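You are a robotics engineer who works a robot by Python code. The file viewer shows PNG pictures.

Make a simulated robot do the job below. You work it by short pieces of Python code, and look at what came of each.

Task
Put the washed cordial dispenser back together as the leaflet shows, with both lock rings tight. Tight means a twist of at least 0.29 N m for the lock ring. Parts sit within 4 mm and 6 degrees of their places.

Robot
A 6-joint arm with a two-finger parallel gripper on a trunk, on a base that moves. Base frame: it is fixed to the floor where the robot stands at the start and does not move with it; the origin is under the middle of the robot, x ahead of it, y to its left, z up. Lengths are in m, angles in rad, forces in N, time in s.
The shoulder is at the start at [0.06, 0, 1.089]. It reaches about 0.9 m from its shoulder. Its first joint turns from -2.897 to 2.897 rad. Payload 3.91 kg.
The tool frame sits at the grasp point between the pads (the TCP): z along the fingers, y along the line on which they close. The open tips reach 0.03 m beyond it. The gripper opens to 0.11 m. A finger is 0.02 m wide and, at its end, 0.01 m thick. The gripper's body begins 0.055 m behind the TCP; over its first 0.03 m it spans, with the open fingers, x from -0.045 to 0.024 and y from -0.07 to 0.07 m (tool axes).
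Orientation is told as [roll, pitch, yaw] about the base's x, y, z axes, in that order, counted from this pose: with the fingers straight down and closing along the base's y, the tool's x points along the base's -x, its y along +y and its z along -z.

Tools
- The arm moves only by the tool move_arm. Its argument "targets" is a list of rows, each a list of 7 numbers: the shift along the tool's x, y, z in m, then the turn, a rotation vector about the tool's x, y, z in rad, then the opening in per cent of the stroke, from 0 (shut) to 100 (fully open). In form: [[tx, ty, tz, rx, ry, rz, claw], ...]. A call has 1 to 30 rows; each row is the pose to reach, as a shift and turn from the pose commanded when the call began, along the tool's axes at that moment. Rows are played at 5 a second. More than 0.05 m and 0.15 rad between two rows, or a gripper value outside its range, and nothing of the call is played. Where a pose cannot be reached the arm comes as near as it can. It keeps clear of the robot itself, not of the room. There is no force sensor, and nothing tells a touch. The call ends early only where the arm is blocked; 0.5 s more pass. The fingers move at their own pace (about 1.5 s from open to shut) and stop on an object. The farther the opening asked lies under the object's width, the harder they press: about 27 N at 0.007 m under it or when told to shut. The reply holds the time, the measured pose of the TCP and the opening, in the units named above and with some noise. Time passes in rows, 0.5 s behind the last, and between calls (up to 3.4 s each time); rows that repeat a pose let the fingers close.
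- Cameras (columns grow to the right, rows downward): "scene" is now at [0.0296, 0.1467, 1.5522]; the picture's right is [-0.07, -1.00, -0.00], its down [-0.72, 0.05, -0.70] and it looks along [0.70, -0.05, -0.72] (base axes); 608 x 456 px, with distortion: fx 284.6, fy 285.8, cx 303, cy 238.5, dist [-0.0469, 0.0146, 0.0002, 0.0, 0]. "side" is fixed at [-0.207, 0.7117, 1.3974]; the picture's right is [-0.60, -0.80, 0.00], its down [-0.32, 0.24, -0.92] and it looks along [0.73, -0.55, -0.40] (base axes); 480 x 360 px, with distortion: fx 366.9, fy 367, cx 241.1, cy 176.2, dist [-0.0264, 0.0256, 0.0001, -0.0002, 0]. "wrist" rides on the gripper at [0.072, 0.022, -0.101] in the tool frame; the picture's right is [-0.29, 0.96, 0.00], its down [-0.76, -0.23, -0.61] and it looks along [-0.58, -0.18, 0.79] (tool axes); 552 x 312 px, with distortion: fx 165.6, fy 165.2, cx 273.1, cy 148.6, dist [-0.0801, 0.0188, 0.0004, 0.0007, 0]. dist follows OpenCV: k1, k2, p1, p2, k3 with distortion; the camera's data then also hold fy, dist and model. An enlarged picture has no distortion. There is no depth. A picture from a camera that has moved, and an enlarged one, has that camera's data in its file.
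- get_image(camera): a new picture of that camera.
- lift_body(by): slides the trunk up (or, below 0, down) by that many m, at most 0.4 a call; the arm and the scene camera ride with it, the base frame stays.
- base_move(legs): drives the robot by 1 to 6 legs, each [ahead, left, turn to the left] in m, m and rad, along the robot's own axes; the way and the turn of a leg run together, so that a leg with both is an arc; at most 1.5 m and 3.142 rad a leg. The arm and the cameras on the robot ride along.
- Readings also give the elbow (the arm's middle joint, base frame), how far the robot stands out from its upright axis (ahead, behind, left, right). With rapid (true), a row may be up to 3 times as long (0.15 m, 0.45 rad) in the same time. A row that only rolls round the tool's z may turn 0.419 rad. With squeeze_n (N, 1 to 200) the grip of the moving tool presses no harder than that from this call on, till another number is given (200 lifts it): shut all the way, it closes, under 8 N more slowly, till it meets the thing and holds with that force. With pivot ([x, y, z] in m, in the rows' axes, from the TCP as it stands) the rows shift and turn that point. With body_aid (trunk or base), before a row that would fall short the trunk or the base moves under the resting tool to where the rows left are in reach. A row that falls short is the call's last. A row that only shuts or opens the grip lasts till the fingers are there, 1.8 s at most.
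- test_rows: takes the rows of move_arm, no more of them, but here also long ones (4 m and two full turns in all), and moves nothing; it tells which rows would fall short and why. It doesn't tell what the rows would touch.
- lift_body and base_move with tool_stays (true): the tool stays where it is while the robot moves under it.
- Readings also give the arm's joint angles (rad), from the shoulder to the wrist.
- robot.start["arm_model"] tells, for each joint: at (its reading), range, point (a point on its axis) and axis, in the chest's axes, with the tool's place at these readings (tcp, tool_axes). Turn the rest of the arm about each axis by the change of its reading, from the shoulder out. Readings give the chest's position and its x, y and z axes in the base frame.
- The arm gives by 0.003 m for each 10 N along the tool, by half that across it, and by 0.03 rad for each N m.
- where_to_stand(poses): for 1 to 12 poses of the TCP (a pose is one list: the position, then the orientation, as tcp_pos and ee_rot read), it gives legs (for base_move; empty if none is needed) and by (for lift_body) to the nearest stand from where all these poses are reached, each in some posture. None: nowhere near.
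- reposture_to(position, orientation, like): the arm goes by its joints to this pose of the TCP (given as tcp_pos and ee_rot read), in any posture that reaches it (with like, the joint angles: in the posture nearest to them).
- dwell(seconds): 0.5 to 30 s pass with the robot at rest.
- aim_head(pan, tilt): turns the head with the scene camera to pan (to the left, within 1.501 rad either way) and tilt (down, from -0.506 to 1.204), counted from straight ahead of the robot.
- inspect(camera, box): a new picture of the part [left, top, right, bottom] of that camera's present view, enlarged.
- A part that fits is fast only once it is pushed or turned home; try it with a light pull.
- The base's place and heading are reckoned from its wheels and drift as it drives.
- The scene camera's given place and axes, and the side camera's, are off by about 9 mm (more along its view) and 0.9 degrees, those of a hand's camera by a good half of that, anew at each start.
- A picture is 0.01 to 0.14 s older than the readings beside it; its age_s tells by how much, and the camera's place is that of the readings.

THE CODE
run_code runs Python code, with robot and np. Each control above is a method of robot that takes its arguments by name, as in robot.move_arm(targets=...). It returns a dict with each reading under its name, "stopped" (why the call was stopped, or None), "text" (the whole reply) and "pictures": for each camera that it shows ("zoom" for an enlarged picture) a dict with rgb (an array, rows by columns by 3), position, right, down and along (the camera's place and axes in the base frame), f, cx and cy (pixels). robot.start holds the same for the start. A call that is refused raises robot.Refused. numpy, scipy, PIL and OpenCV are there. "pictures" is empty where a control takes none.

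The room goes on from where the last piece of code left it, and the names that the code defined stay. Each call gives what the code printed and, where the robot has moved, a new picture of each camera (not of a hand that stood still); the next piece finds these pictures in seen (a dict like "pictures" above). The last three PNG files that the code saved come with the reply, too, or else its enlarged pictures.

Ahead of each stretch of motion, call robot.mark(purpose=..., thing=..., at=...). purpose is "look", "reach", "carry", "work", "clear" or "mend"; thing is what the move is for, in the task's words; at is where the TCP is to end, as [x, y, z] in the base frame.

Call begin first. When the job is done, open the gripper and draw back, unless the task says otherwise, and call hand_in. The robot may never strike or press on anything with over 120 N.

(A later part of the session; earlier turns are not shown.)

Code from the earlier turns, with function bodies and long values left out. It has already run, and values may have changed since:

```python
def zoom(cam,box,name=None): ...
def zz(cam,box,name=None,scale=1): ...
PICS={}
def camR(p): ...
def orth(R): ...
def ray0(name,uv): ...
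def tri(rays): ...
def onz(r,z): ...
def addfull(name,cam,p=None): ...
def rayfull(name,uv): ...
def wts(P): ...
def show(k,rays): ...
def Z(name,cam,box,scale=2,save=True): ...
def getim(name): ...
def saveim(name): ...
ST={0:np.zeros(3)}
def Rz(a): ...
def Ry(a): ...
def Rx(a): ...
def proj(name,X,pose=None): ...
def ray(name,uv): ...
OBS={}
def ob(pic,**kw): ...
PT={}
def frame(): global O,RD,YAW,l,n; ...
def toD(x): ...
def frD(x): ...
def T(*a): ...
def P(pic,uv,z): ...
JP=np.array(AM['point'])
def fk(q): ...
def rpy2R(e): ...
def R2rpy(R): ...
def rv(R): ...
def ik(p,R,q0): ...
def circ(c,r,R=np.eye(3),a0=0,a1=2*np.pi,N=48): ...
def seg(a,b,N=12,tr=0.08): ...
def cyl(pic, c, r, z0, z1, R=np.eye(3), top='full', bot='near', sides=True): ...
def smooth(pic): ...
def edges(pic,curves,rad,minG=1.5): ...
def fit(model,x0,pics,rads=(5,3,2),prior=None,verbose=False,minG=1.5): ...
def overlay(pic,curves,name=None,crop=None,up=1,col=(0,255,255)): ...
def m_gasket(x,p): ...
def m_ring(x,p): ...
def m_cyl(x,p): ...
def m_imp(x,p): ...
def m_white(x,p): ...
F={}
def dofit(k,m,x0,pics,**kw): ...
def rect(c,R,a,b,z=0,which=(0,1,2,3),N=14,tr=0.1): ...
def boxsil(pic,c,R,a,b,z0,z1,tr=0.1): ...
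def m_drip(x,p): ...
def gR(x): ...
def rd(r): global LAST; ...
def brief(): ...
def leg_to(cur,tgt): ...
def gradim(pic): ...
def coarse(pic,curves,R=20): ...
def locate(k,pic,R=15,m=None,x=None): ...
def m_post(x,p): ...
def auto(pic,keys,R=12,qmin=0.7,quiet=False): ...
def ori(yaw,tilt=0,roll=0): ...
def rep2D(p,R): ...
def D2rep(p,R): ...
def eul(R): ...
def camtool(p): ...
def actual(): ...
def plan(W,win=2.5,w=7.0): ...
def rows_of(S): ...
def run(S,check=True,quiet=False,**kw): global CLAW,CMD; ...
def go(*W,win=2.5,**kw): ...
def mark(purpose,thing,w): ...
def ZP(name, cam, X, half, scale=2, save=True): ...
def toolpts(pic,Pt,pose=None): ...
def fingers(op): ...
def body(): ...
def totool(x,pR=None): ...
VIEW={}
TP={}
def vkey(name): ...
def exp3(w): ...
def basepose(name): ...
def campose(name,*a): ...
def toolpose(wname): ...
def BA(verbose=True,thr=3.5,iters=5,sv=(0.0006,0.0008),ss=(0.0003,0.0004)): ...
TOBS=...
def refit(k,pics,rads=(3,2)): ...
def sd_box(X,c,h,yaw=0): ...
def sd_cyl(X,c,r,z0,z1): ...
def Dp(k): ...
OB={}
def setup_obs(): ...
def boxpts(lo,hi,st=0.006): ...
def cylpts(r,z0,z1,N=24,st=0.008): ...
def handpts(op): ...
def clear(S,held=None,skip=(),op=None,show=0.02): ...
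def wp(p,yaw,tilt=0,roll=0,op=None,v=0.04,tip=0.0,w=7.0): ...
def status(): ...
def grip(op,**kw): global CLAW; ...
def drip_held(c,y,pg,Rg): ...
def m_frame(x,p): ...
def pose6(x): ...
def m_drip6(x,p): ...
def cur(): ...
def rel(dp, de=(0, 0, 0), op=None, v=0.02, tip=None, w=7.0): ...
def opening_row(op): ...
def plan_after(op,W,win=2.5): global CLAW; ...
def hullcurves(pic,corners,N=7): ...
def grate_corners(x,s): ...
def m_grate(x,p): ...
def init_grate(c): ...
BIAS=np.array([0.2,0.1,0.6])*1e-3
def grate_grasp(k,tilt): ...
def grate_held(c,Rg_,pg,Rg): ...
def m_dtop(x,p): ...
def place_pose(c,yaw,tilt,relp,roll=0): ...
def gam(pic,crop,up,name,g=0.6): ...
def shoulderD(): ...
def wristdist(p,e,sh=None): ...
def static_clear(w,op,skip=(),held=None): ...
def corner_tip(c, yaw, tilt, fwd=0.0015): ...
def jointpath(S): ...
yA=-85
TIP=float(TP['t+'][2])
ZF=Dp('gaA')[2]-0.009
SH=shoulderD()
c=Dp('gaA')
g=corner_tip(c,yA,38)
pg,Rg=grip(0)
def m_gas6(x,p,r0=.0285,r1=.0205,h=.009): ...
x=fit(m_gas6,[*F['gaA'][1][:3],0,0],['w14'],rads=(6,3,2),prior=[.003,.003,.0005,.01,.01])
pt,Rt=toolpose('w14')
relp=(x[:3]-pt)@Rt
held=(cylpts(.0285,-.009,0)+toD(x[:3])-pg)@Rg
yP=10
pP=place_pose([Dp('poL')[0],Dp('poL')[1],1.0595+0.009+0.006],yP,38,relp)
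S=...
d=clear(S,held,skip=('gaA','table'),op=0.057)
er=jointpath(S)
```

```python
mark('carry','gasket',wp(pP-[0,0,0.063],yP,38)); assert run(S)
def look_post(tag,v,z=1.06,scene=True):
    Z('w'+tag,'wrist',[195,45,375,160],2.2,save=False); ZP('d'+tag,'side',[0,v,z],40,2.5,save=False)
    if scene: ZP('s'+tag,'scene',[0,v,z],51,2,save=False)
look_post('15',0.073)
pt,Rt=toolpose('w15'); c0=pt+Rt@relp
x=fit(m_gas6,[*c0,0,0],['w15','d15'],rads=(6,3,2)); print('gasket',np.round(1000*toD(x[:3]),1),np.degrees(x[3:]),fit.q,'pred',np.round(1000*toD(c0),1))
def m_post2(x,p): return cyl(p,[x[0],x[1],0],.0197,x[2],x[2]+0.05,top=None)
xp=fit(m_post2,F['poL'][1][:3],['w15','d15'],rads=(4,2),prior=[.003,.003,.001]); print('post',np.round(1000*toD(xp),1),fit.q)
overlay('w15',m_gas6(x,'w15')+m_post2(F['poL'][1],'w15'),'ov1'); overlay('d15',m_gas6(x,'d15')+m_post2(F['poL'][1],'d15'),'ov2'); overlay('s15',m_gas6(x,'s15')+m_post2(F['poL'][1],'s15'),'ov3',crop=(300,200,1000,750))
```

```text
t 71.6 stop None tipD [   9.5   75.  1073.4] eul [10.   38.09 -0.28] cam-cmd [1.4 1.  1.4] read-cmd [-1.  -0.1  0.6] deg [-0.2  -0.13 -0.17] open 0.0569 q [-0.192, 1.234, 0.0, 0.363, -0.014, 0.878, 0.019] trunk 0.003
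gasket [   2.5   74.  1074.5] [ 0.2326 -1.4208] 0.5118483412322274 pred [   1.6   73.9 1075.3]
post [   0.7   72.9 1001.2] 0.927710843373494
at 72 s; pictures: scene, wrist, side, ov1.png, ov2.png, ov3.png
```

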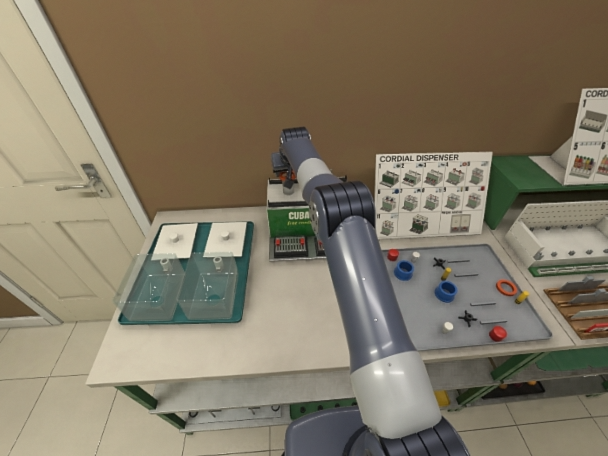

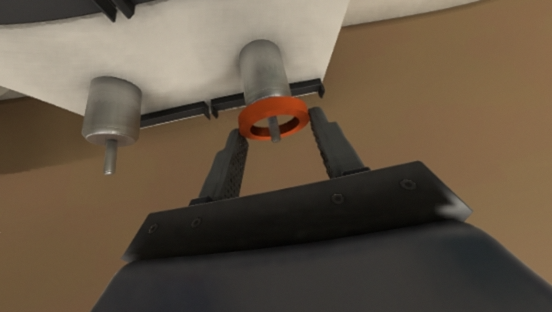

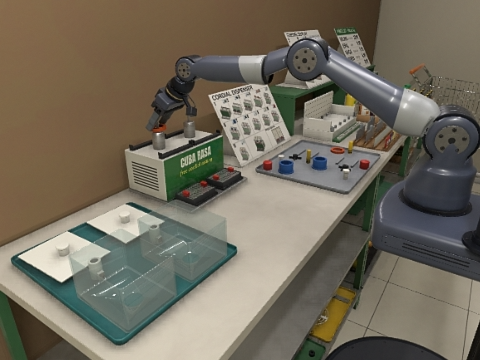

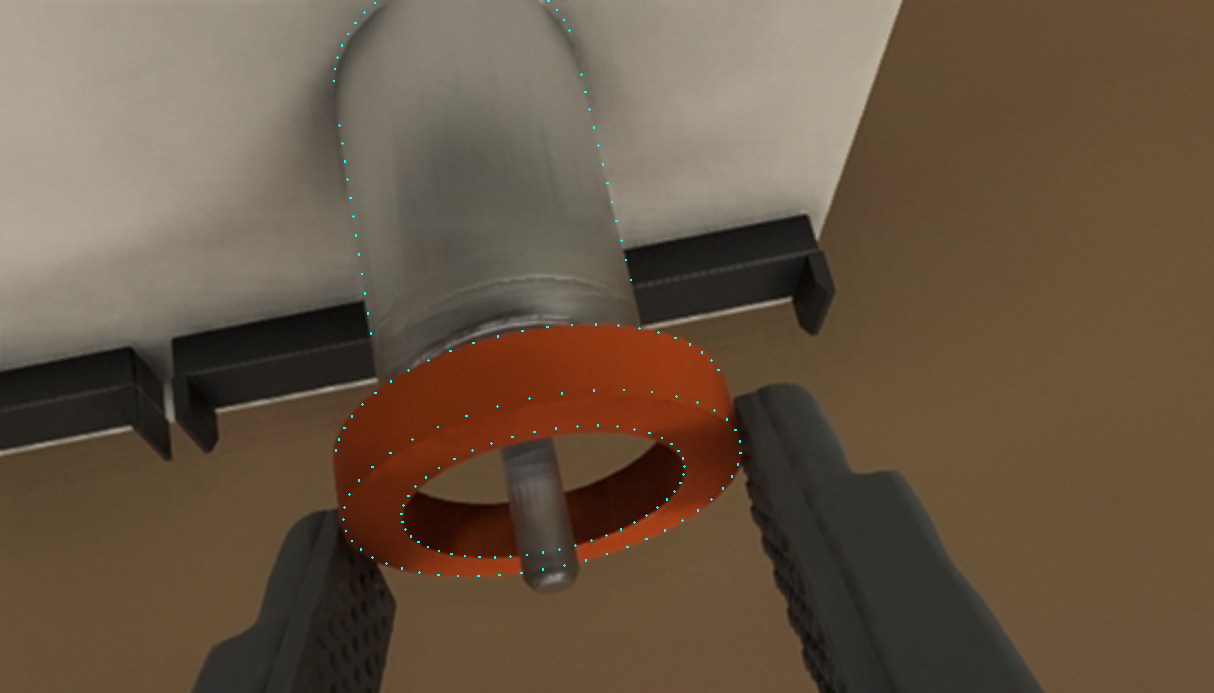

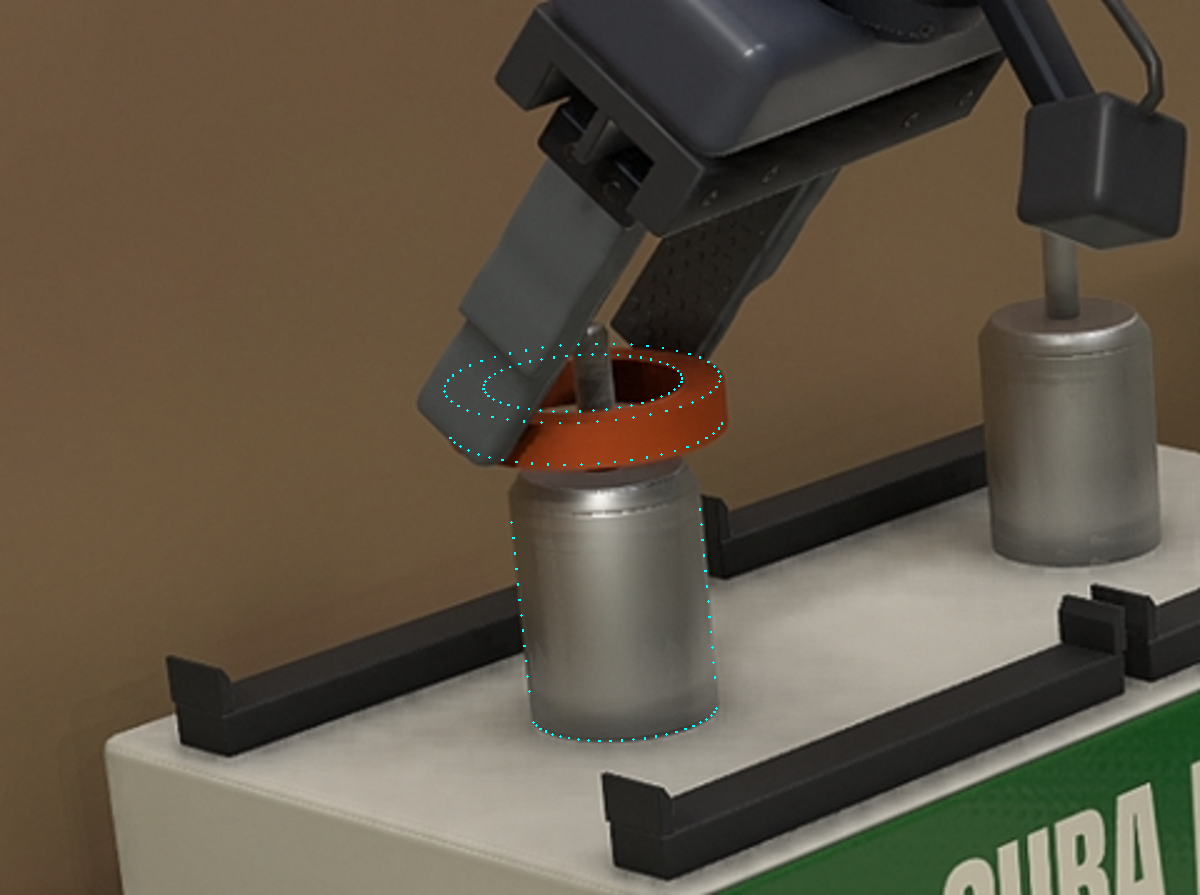

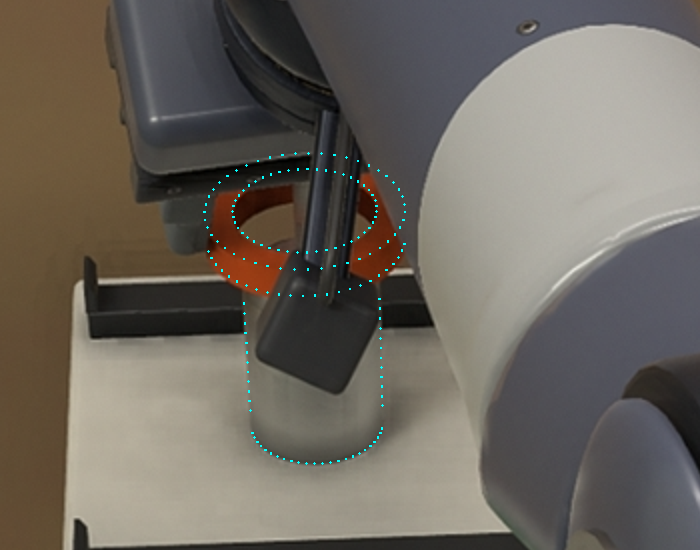

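```python
for k,uv in dict(s4=(710,197),s3=(771,175),s2=(910,121),s1=(966,99)).items(): TOBS.append(('d15',k,uv,'w15'))
ob('w15',shL=(550,579)); ob('d15',shL=(592,327))
go(rel([-1.0,-0.6,-5],v=0.003),rel([-1.0,-0.6,-16],v=0.003),rel([-1.0,-0.6,-58],v=0.008),rel([-1.0,-0.6,-63.6],v=0.003),win=1.5)
look_post('16',0.073,1.03,False)
x=fit(m_gas6,[*frD([0.0005,0.073,1.0105]),0,0],['w16','d16'],rads=(6,3,2)); print('gasket',np.round(1000*toD(x[:3]),1),np.degrees(x[3:]),fit.q)
overlay('w16',m_gas6(x,'w16'),'ov1',crop=(200,150,900,693)); overlay('d16',m_gas6(x,'d16'),'ov2',crop=(200,200,1000,750))
```

```text
t 74.6 stop None tipD [   8.3   72.1 1009. ] eul [10.11 37.92 -0.3 ] cam-cmd [ 1.3 -1.3  0.7] read-cmd [-0.6  1.2  1.6] deg [-0.25  0.03 -0.08] open 0.0569 q [-0.192, 1.286, 0.0, 0.447, -0.016, 0.742, 0.021] trunk 0.003
gasket [   1.7   71.2 1010.2] [-0.0331 -0.2869] 0.5977011494252874
at 75 s; pictures: scene, wrist, side, ov1.png, ov2.png
```

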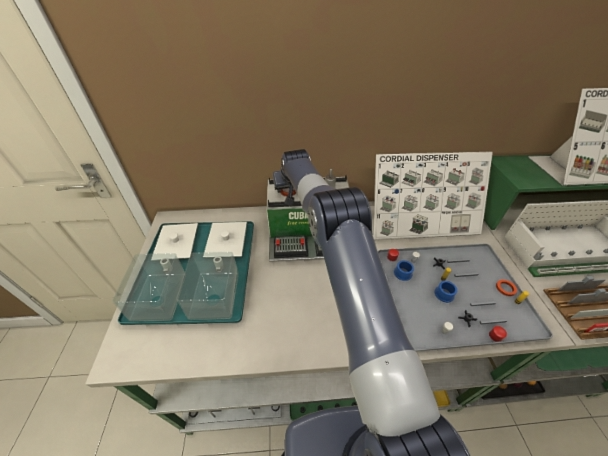

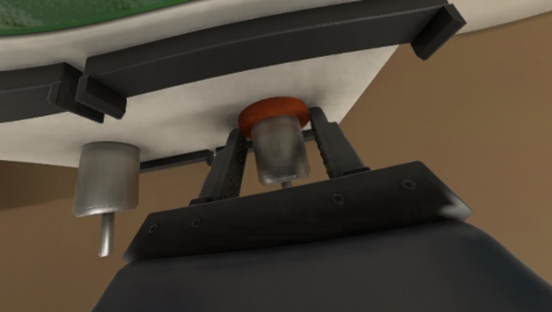

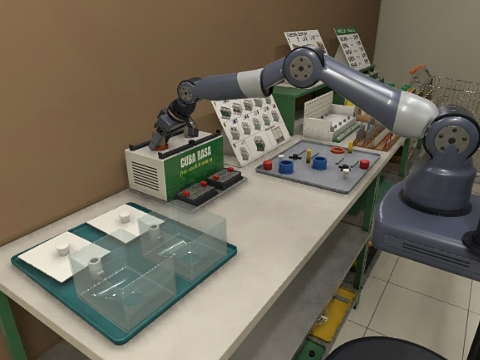

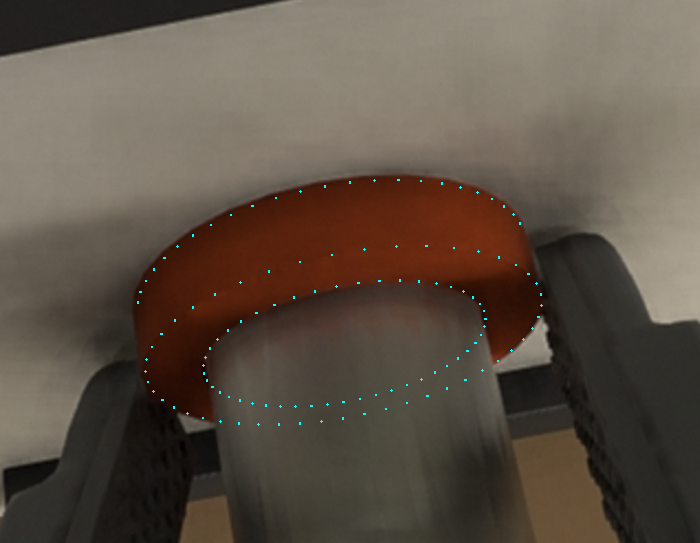

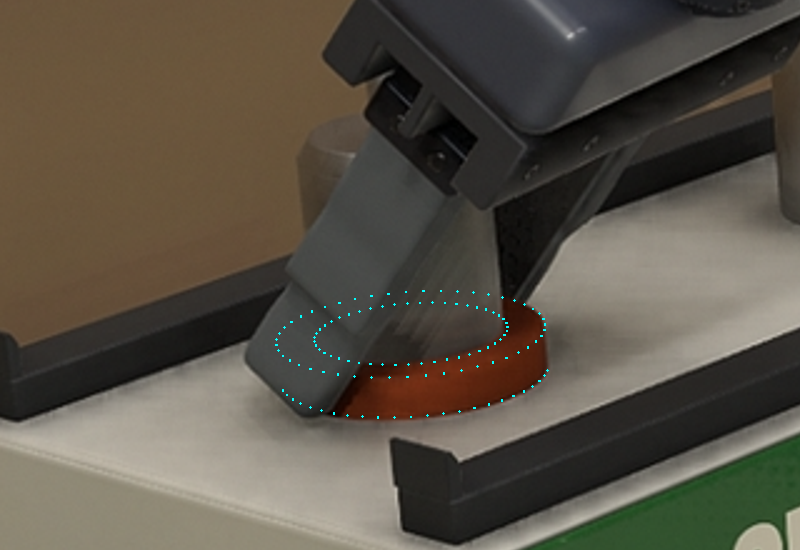

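```python
del OB['gaA']; auto('w15',['poL'],R=4); auto('d15',['poL'],R=2)
c=Dp('gaB'); c[2]=ZF+0.0012; yB=-112; g=corner_tip(c,yB,35,0.0025)
S=plan_after(65,[rel([-6,-1,30],v=0.025),rel([-70,-12,75],v=0.04),wp([-0.25,-0.27,1.04],-50,35,tip=TIP),wp(g+[0.0,0.0,0.075],yB,35,tip=TIP),wp(g+[0,0,0.018],yB,35,tip=TIP,v=0.014)])
d=clear(S); er=jointpath(S)
mark('reach','gasket',wp(g,yB,35,tip=TIP))
assert d>0.0 and er<1e-4 and run(S)
Z('w17','wrist',[170,30,420,175],2.2,save=False); ZP('d17','side',g+[0,0,.03],40,2.5,save=False)
auto('w17',['gaB','piB'],R=12)
overlay('w17',F['gaB'][0](F['gaB'][1],'w17')+F['piB'][0](F['piB'][1],'w17'),'ov1'); saveim('d17')
```

```text
w15 [('poL', [0.3, 8.1], 0.97)]
d15 [('poL', [0.0, 0.6], 1.0)]
rows 29 near: {'fing-table': (np.float64(18.4), 28), 'fing-housing': (np.float64(0.2), 0), 'fing-posts': (np.float64(12.3), 0), 'fing-trayrim': (np.float64(13.3), 28), 'fing-gaB': (np.float64(10.2), 28), 'fing-piB': (np.float64(5.3), 26), 'body-posts': (np.float64(17.3), 0)}
joint min [-0.19  0.69  0.    0.44 -0.78  0.52  0.01] max [ 0.71  1.38  0.    1.49 -0.01  1.05  1.6 ] step [0.06 0.12 0.   0.17 0.1  0.08 0.16] err 0.0
t 81.7 stop None tipD [-360.7 -614.   880.3] eul [-112.06   34.96    0.07] cam-cmd [-3.4  0.2 -0.3] read-cmd [-3.2  0.1  0.5] deg [ 0.02 -0.07 -0.02] open 0.065 q [0.705, 1.361, 0.0, 0.682, -0.698, 1.005, 1.604] trunk 0.003
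w17 [('gaB', [-9.8, -4.8], 0.97), ('piB', [-8.1, -1.7], 0.67)]
at 82 s; pictures: scene, wrist, side, ov1.png, d17.png
```

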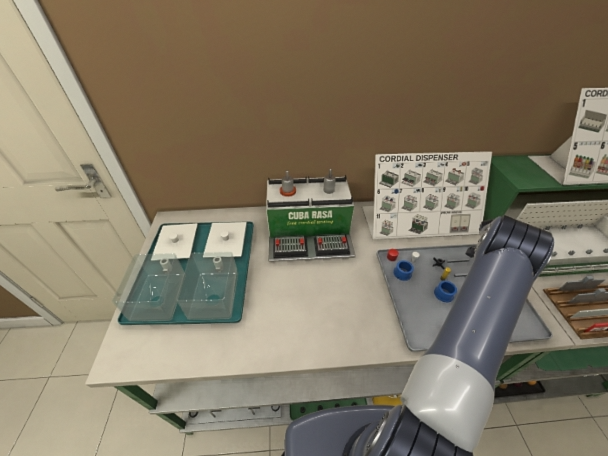

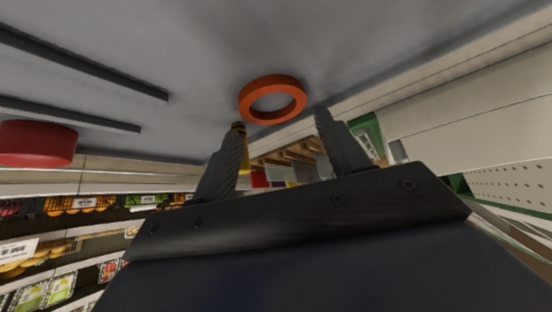

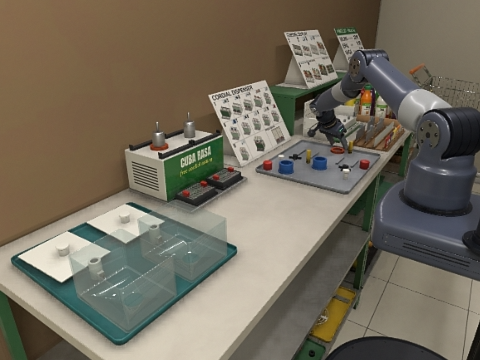

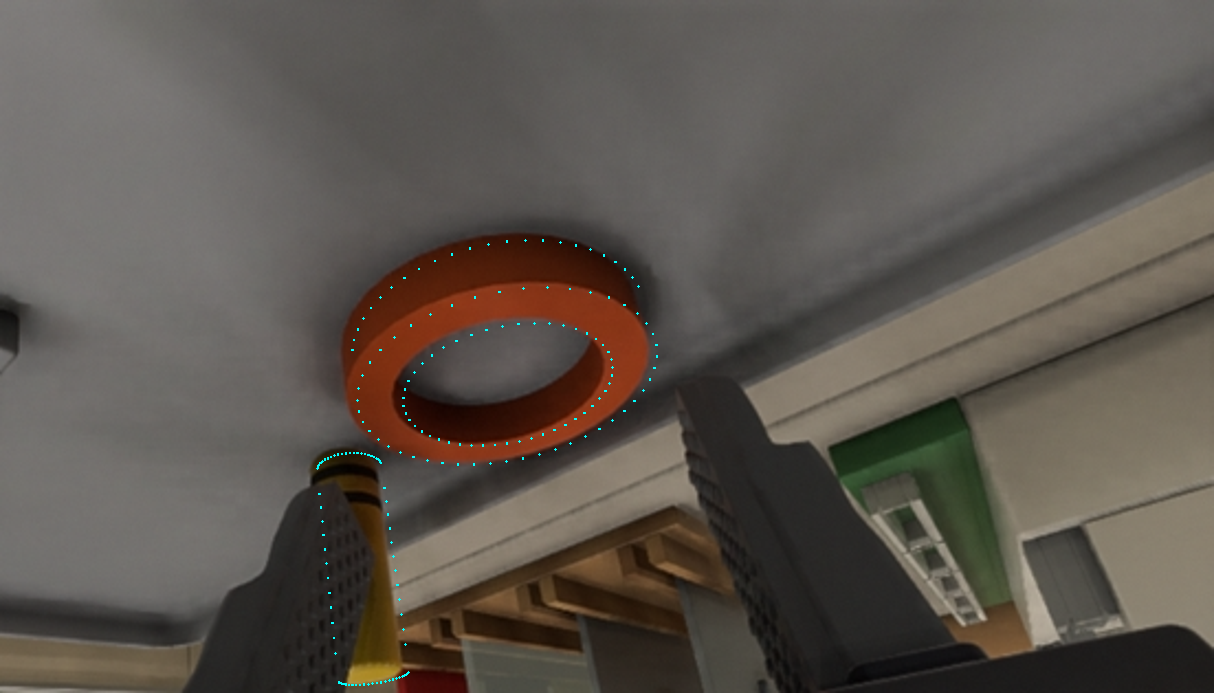

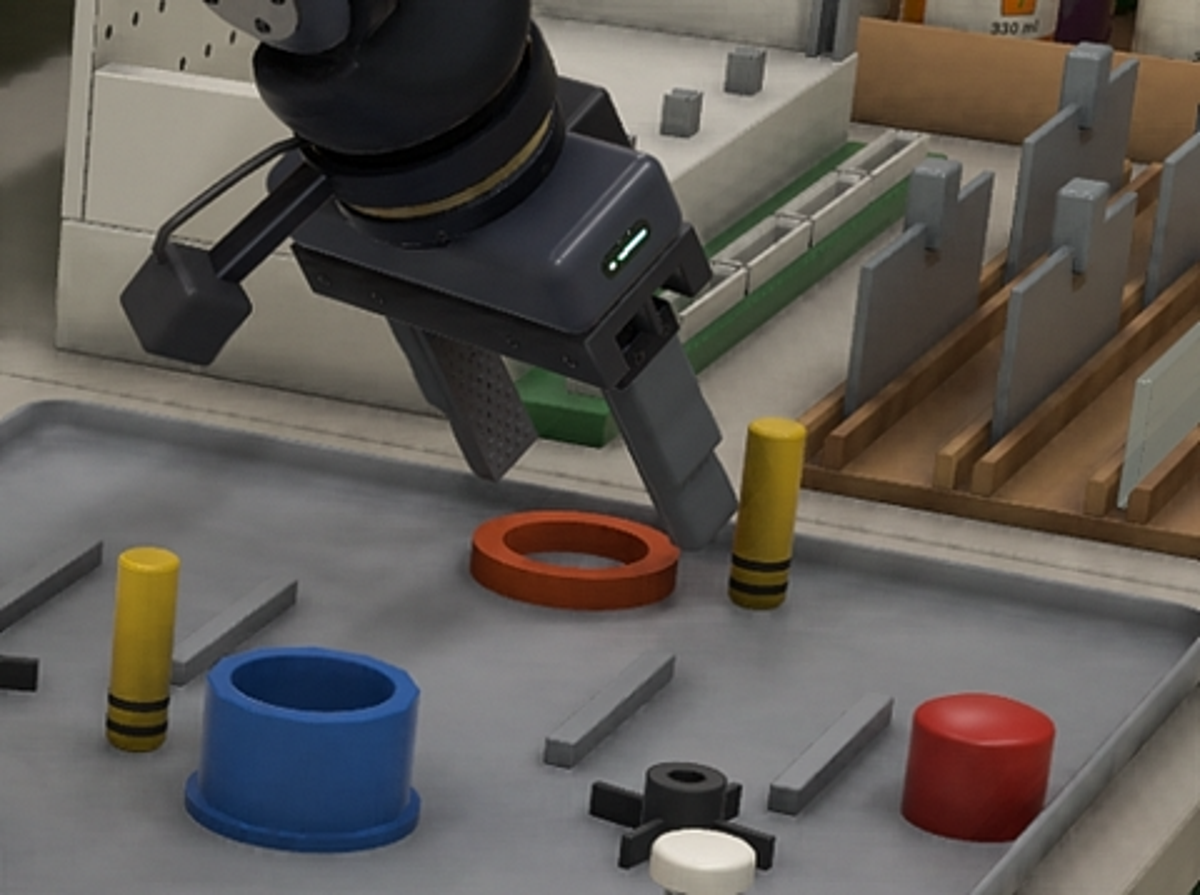

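```python
del OBS['m_gaB']['w17']; OBS['m_piB'].pop('w17',None)
def dwell(s=0.6):
    rd(robot.dwell(seconds=s)); return status()
dwell(0.6)
Z('w18','wrist',[170,30,420,175],2.2,save=False); ZP('d18','side',g+[0,0,.03],40,2.5,save=False)
auto('w18',['gaB'],R=12)
overlay('w18',F['gaB'][0](F['gaB'][1],'w18')+F['piB'][0](F['piB'][1],'w18'),'ov1',crop=(200,150,900,693))
```

```text
t 82.3 stop None tipD [-360.7 -613.5  880.3] eul [-112.06   34.97    0.09] cam-cmd [-3.4  0.7 -0.3] read-cmd [-3.2  0.7  0.6] deg [ 0.   -0.08 -0.01] open 0.065 q [0.705, 1.36, 0.0, 0.686, -0.7, 1.004, 1.606] trunk 0.003
w18 [('gaB', [-8.0, -3.7], 0.99)]
at 82 s; pictures: scene, wrist, side, ov1.png
```

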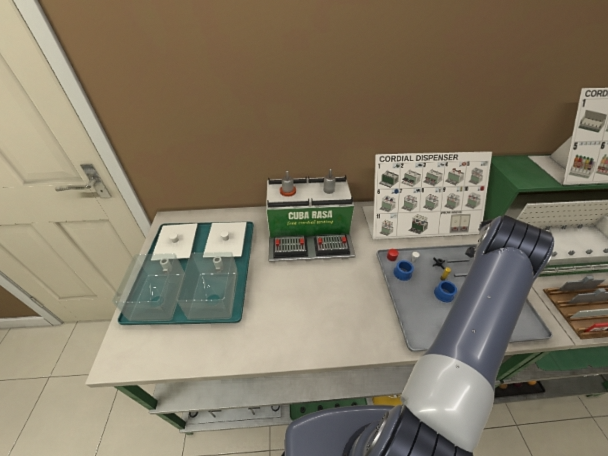

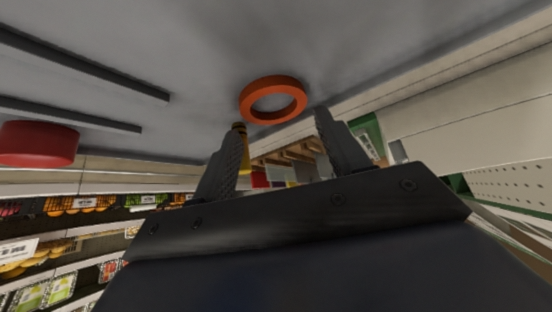

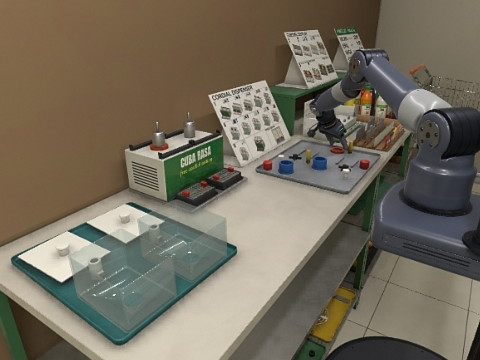

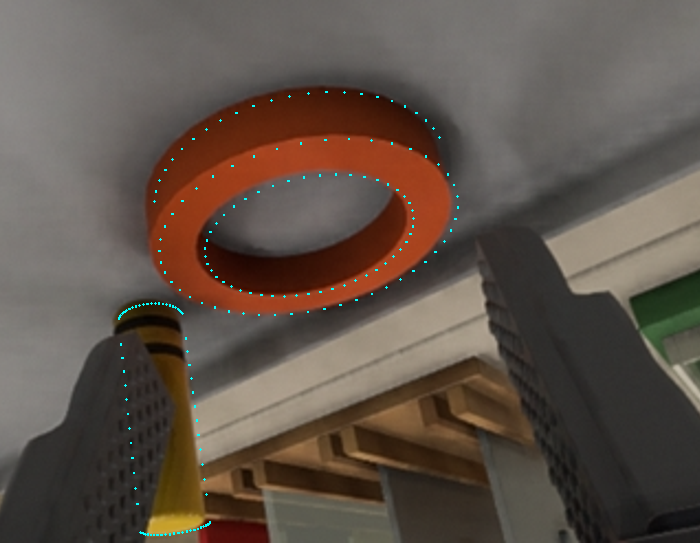

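```python
def tipD(w): 
    p,R=toolpose(w); return toD(p+R[:,2]*TIP)
def viewfix(w,items,rads=(8,4,2),prior=(.002,.002,.001),R=0):
    # shift this view so that known static things fit; items = [(model,params)]
    k=vkey(w); VIEW.setdefault(k,np.zeros(6)); ws=[w] if isinstance(w,str) else w
    def mm(y,p): return [c+y for m,x in items for c in m(x,p)]
    y=fit(mm,np.zeros(3),[w],rads=rads,prior=np.array(prior)*0.3)
    VIEW[k][:3]-=Rz(ST[PICS[w]['stand']][2]).T@y; print('view shift',np.round(-1000*y@RD,1),round(fit.q,2)); return y
viewfix('w18',[(F['gaB'][0],F['gaB'][1])])
t=tipD('w18'); dlt=(g-t)*1000; print('tip',np.round(t*1000,1),'delta',dlt)
go(rel([dlt[0],dlt[1],-4],v=0.003),rel(dlt,v=0.006),win=1.5)
pg,Rg=grip(0); assert 0.052<LAST['opening']<0.060
Z('w19','wrist',[200,60,380,170],2.2,save=False)
x=fit(m_gas6,[*F['gaB'][1][:3],0,0],['w19'],rads=(8,4,2),prior=[.003,.003,.0005,.01,.01]); pt,Rt=toolpose('w19'); relp=(x[:3]-pt)@Rt; print('gasket',np.round(1000*toD(x[:3]),1),np.degrees(x[3:]),fit.q,'rel',np.round(1000*relp,1))
held=(cylpts(.0285,-.009,0)+toD(x[:3])-pg)@Rg
yP=0; pP=place_pose([-0.0007,-0.0728,1.0595+0.009+0.005],yP,35,relp)
S=plan([rel([0,0,60],v=0.025),wp([-0.27,-0.36,1.05],-50,35),wp(pP+[-0.07,-0.02,0.035],yP,35),wp(pP+[-0.01,0,0.030],yP,35,v=0.03),wp(pP+[0,0,0.027],yP,35,v=0.01),wp(pP,yP,35,v=0.008)])
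d=clear(S,held,skip=('gaB','table'),op=0.057); er=jointpath(S)
mark('carry','gasket',wp(pP-[0,0,0.063],yP,35)); assert d>0.002 and er<1e-4 and run(S)
look_post('20',-0.073,scene=False)
viewfix('w20',[(m_post2,F['poR'][1])],rads=(5,3,2))
pt,Rt=toolpose('w20'); c0=pt+Rt@relp
x=fit(m_gas6,[*c0,0,0],['w20','d20'],rads=(6,3,2)); print('gasket',np.round(1000*toD(x[:3]),1),np.degrees(x[3:]),fit.q,'pred',np.round(1000*toD(c0),1))
overlay('w20',m_gas6(x,'w20')+m_post2(F['poR'][1],'w20'),'ov1',crop=(200,0,900,693)); overlay('d20',m_gas6(x,'d20')+m_post2(F['poR'][1],'d20'),'ov2',crop=(200,200,1000,800))
```

```text
view shift [ 0.5 -1.9  0.2] 0.98
tip [-360.1 -615.4  880.4] delta [  2.9841   1.2867 -17.2646]
t 83.9 stop None tipD [-357.2 -614.2  863.1] eul [-112.06   34.94   -0.04] cam-cmd [-2.8 -1.3 -0.1] read-cmd [-2.4 -0.3  0.2] deg [ 0.07  0.01 -0.08] open 0.065 q [0.702, 1.401, 0.0, 0.651, -0.703, 1.0, 1.614] trunk 0.003
t 84.9 stop None tipD [-357.4 -613.5  863.3] eul [-111.93   34.9    -0.26] cam-cmd [-2.9 -0.7  0. ] read-cmd [-0.7 -1.5  0.7] deg [ 0.17  0.16 -0.08] open 0.0569 q [0.7, 1.401, 0.0, 0.653, -0.702, 1.004, 1.613] trunk 0.003
gasket [-354.5 -607.2  865.8] [-0.0996  0.0115] 0.744 rel [ 4.3  0.3 21.2]
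rows 29 near: {'fing-posts': (np.float64(10.8), 28), 'fing-trayrim': (np.float64(7.7), 0), 'fing-piB': (np.float64(9.6), 0), 'held-posts': (np.float64(8.9), 22), 'held-trayrim': (np.float64(8.0), 0), 'held-piB': (np.float64(20.0), 0)}
joint min [-0.01  0.74  0.    0.37 -0.75  0.48 -0.02] max [0.7  1.4  0.   1.41 0.01 1.03 1.61] step [0.05 0.09 0.   0.17 0.08 0.08 0.12] err 0.0
t 91.2 stop None tipD [   7.1  -72.6 1071.7] eul [-0.28 35.02  0.03] cam-cmd [1.  0.6 1.3] read-cmd [1.1 0.9 0.8] deg [ 0.02 -0.02 -0.26] open 0.0569 q [-0.01, 1.204, 0.0, 0.405, -0.007, 0.918, 0.012] trunk 0.003
view shift [ 1.8  0.4 -1.5] 0.92
gasket [   2.1  -72.  1072.6] [ 0.072  -0.1718] 0.6651376146788991 pred [   1.9  -71.9 1072.7]
at 91 s; pictures: scene, wrist, side, ov1.png, ov2.png
```

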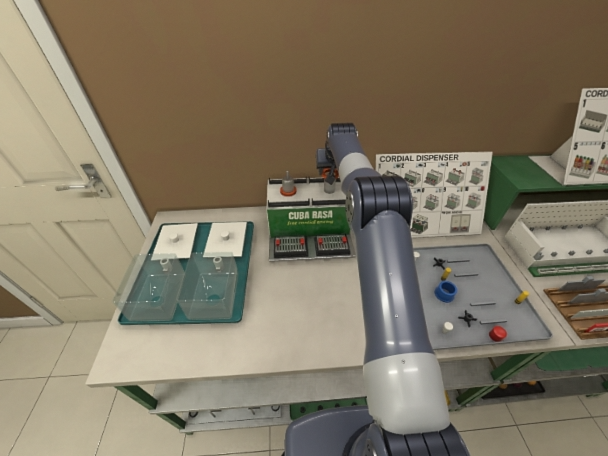

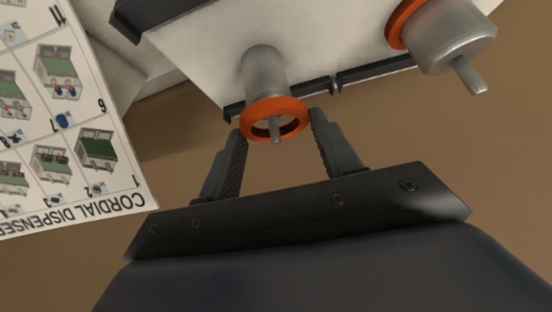

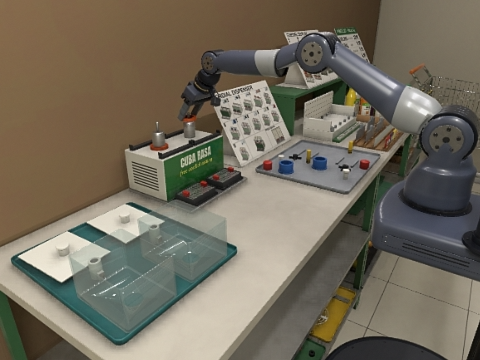

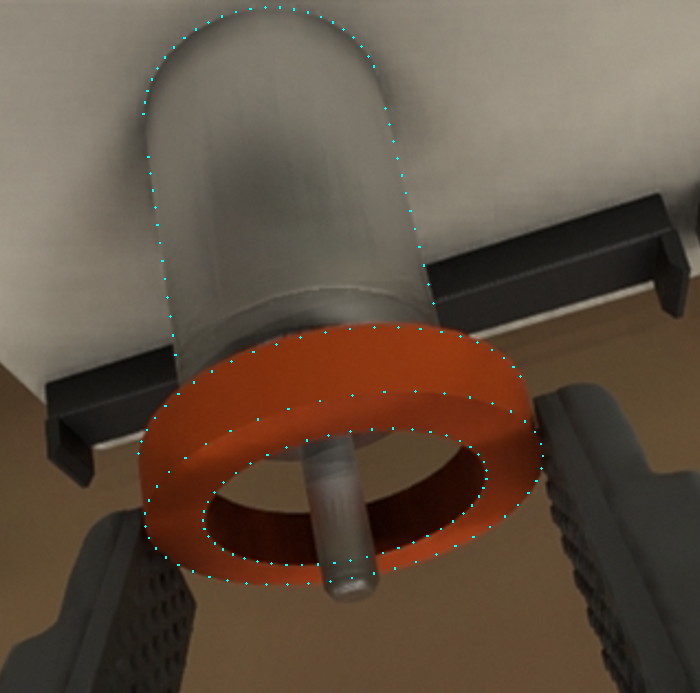

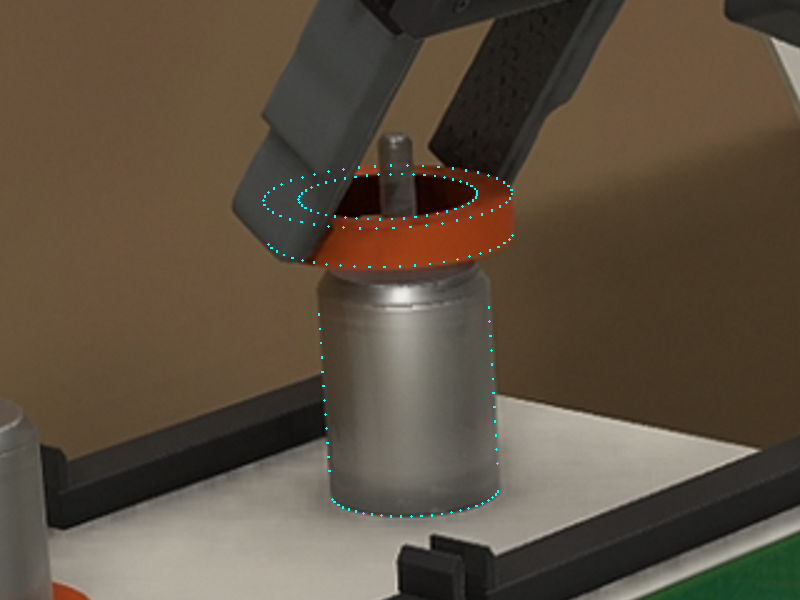

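```python
go(rel([-1.8,-0.7,-4],v=0.003),rel([-1.8,-0.7,-15],v=0.003),rel([-1.8,-0.7,-57],v=0.008),rel([-1.8,-0.7,-63.0],v=0.003),win=1.5)
look_post('21',-0.073,1.03,False)
x=fit(m_gas6,[*frD([0.0005,-0.073,1.0105]),0,0],['w21','d21'],rads=(6,3,2)); print('gasket',np.round(1000*toD(x[:3]),1),np.degrees(x[3:]),fit.q)
overlay('d21',m_gas6(x,'d21'),'ov2',crop=(0,200,1000,850))
ZP('s21_bR','scene',[-0.30,0.315,0.90],56); ZP('s21_bL','scene',[-0.30,0.487,0.90],60)
```

```text
t 94.2 stop None tipD [   6.3  -74.4 1010.5] eul [-0.08 35.23 -0.22] cam-cmd [ 1.9 -0.4  3. ] read-cmd [0.1 0.3 2.6] deg [-0.18 -0.23 -0.21] open 0.0569 q [-0.009, 1.251, 0.0, 0.497, -0.009, 0.777, 0.012] trunk 0.003
gasket [   1.6  -74.6 1010. ] [-1.7574  2.5   ] 0.5133689839572193
at 94 s; pictures: scene, wrist, side, ov2.png, s21_bR.png, s21_bL.png
```

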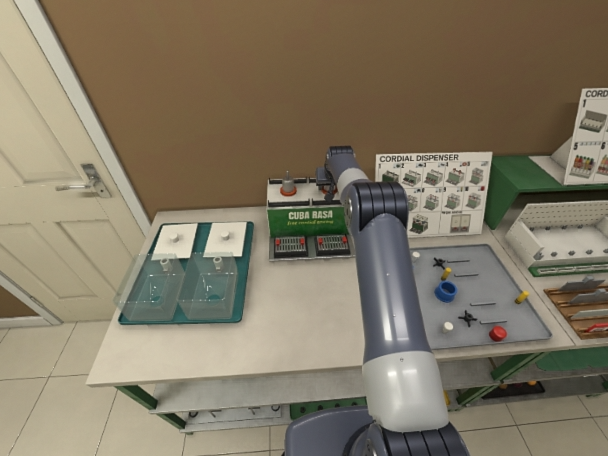

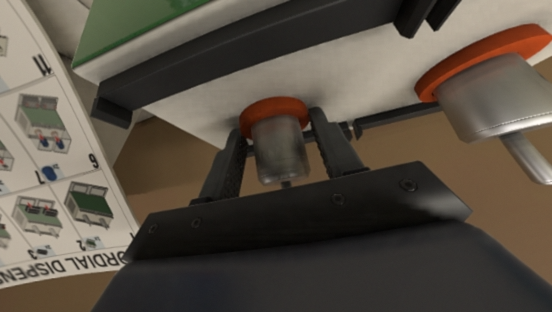

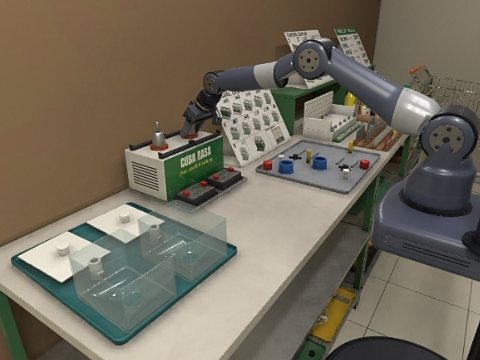

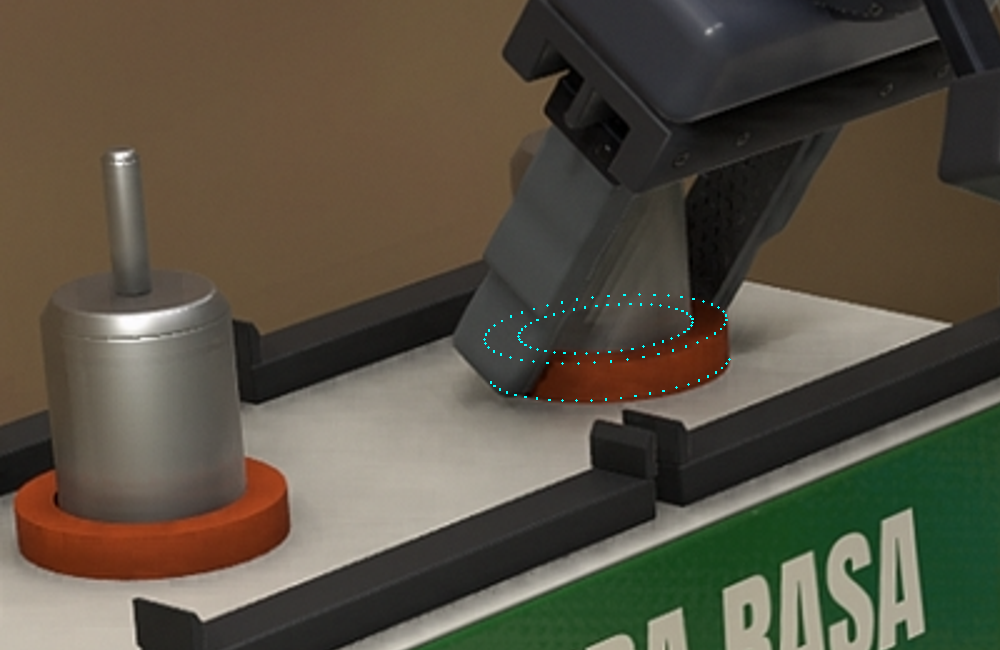

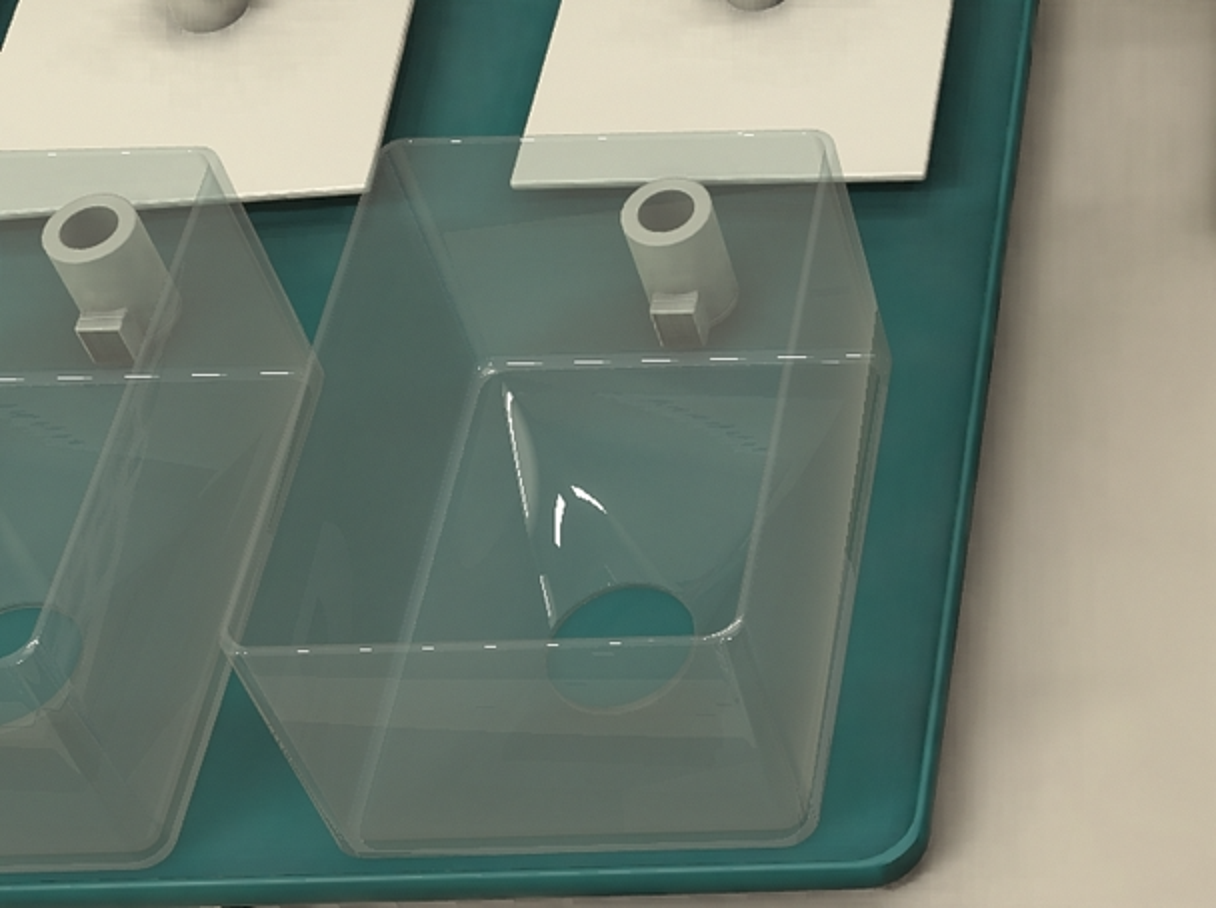

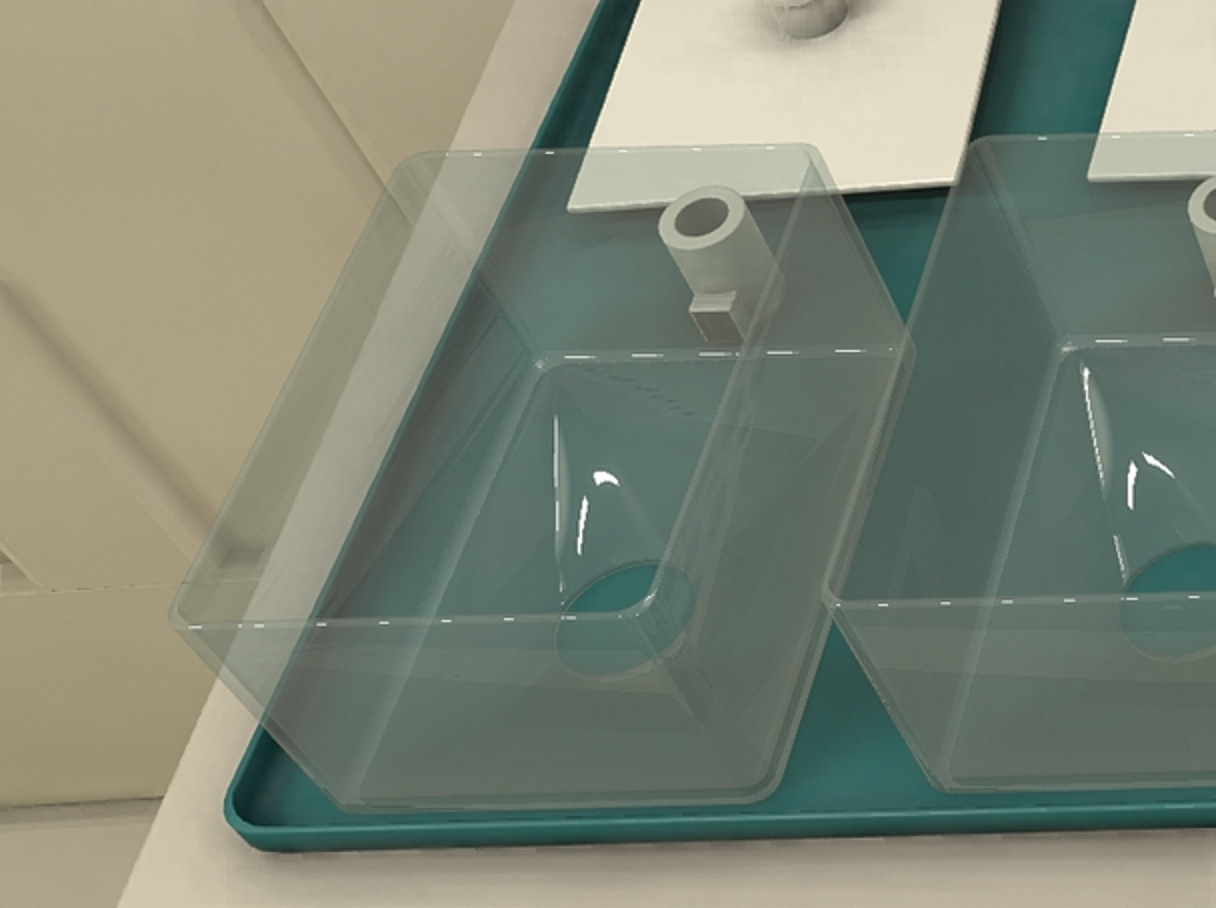

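```python
# bowl frame: origin at the hole, underside; +x away from the tap
def bowl_curves(c,R,s,p,parts='tbhvp'):
    fr,bk,w,h,rh,td,th=s; C=[]; cc=c+R@np.array([(bk-fr)/2,0,0]); L=fr+bk; vis=boxsil(p,cc,R,L,w,0,0)
    if 't' in parts: C+=rect(cc,R,L,w,h,N=24,tr=0.08)
    if 'b' in parts: C+=[rect(cc,R,L,w,0,[i],N=20,tr=0.08)[0] if vis[i] else rect(cc,R,L,w,h,[i],N=20,tr=0.09)[0] for i in range(4)]
    if 'h' in parts: C+=[circ(c+R[:,2]*0.0015,rh,R)]
    if 'p' in parts: t=c+R@np.array([-td,0,th]); C+=[circ(t,0.0128,R),circ(t,0.0083,R)]
    return C
def m_bowl(x,p): return bowl_curves(np.array(x[:3]),Rz(x[3]),x[4:11],p)
BW={}
for k,c,pics in (('R',[-0.338,0.316,ZF],['s0_bR','d0_bR','s21_bR']),('L',[-0.3335,0.488,ZF],['s0_bL','d0_bL','s21_bL'])):
    tp=toD(PT['tap'+k]); print(tp)
    x=fit(m_bowl,[*frD(c),YAW+np.pi-np.radians(2),.105,.066,.131,.103,.021,.125,tp[2]-ZF],pics,rads=(5,3,2,1.5),minG=0.8); BW[k]=x
    print(k,np.round(1000*toD(x[:3]),1),np.degrees(x[3]-YAW),np.round(1000*x[4:],1),fit.q)
overlay('s21_bR',m_bowl(BW['R'],'s21_bR'),'ov1',crop=(150,100,950,900),col=(255,0,0)); overlay('d0_bR',m_bowl(BW['R'],'d0_bR'),'ov2',crop=(100,0,1100,820),col=(255,0,0))
# rails and post heights
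o=np.array([200,0])
for nm,a,b in [('rail top front-left',None,None)]: pass
for nm,uvb,uvt in [('front rail',(672,878),(671,828)),('rear rail',(227,756),(225,715)),('ear',(612,866),(604,773))]:
    b=P('d15',uvb,PT['r1'][2]); o_,d_=ray('d15',uvt); s=((b-o_)[:2]@d_[:2])/(d_[:2]@d_[:2]); print(nm,np.round(1000*toD(b),1),'top z',o_[2]+s*d_[2])
b=F['poR'][1][:3]
for nm,uv in [('post top',(1063,316))]:
    o_,d_=ray('d15',uv); s=((b-o_)[:2]@d_[:2])/(d_[:2]@d_[:2]); print(nm,o_[2]+s*d_[2])
```

```text
[-0.2128  0.313   0.9013]
R [-338.   317.5  857.7] 178.10926141787192 [104.9  64.  129.1 102.6  20.5 125.4  43.6] 0.8575949367088608
[-0.2088  0.4859  0.9014]
L [-333.   490.3  856. ] 178.1125722933257 [102.4  66.4 126.9 105.9  20.2 124.5  45.3] 0.816931216931217
front rail [ -82.2  140.6 1001.9] top z 1.012478785367957
rear rail [  48.2  141.7 1001.9] top z 1.011005154461098
ear [ -67.3  142.5 1001.9] top z 1.0216948668520287
post top 1.0561258001616245
at 94 s; pictures: ov1.png, ov2.png
```

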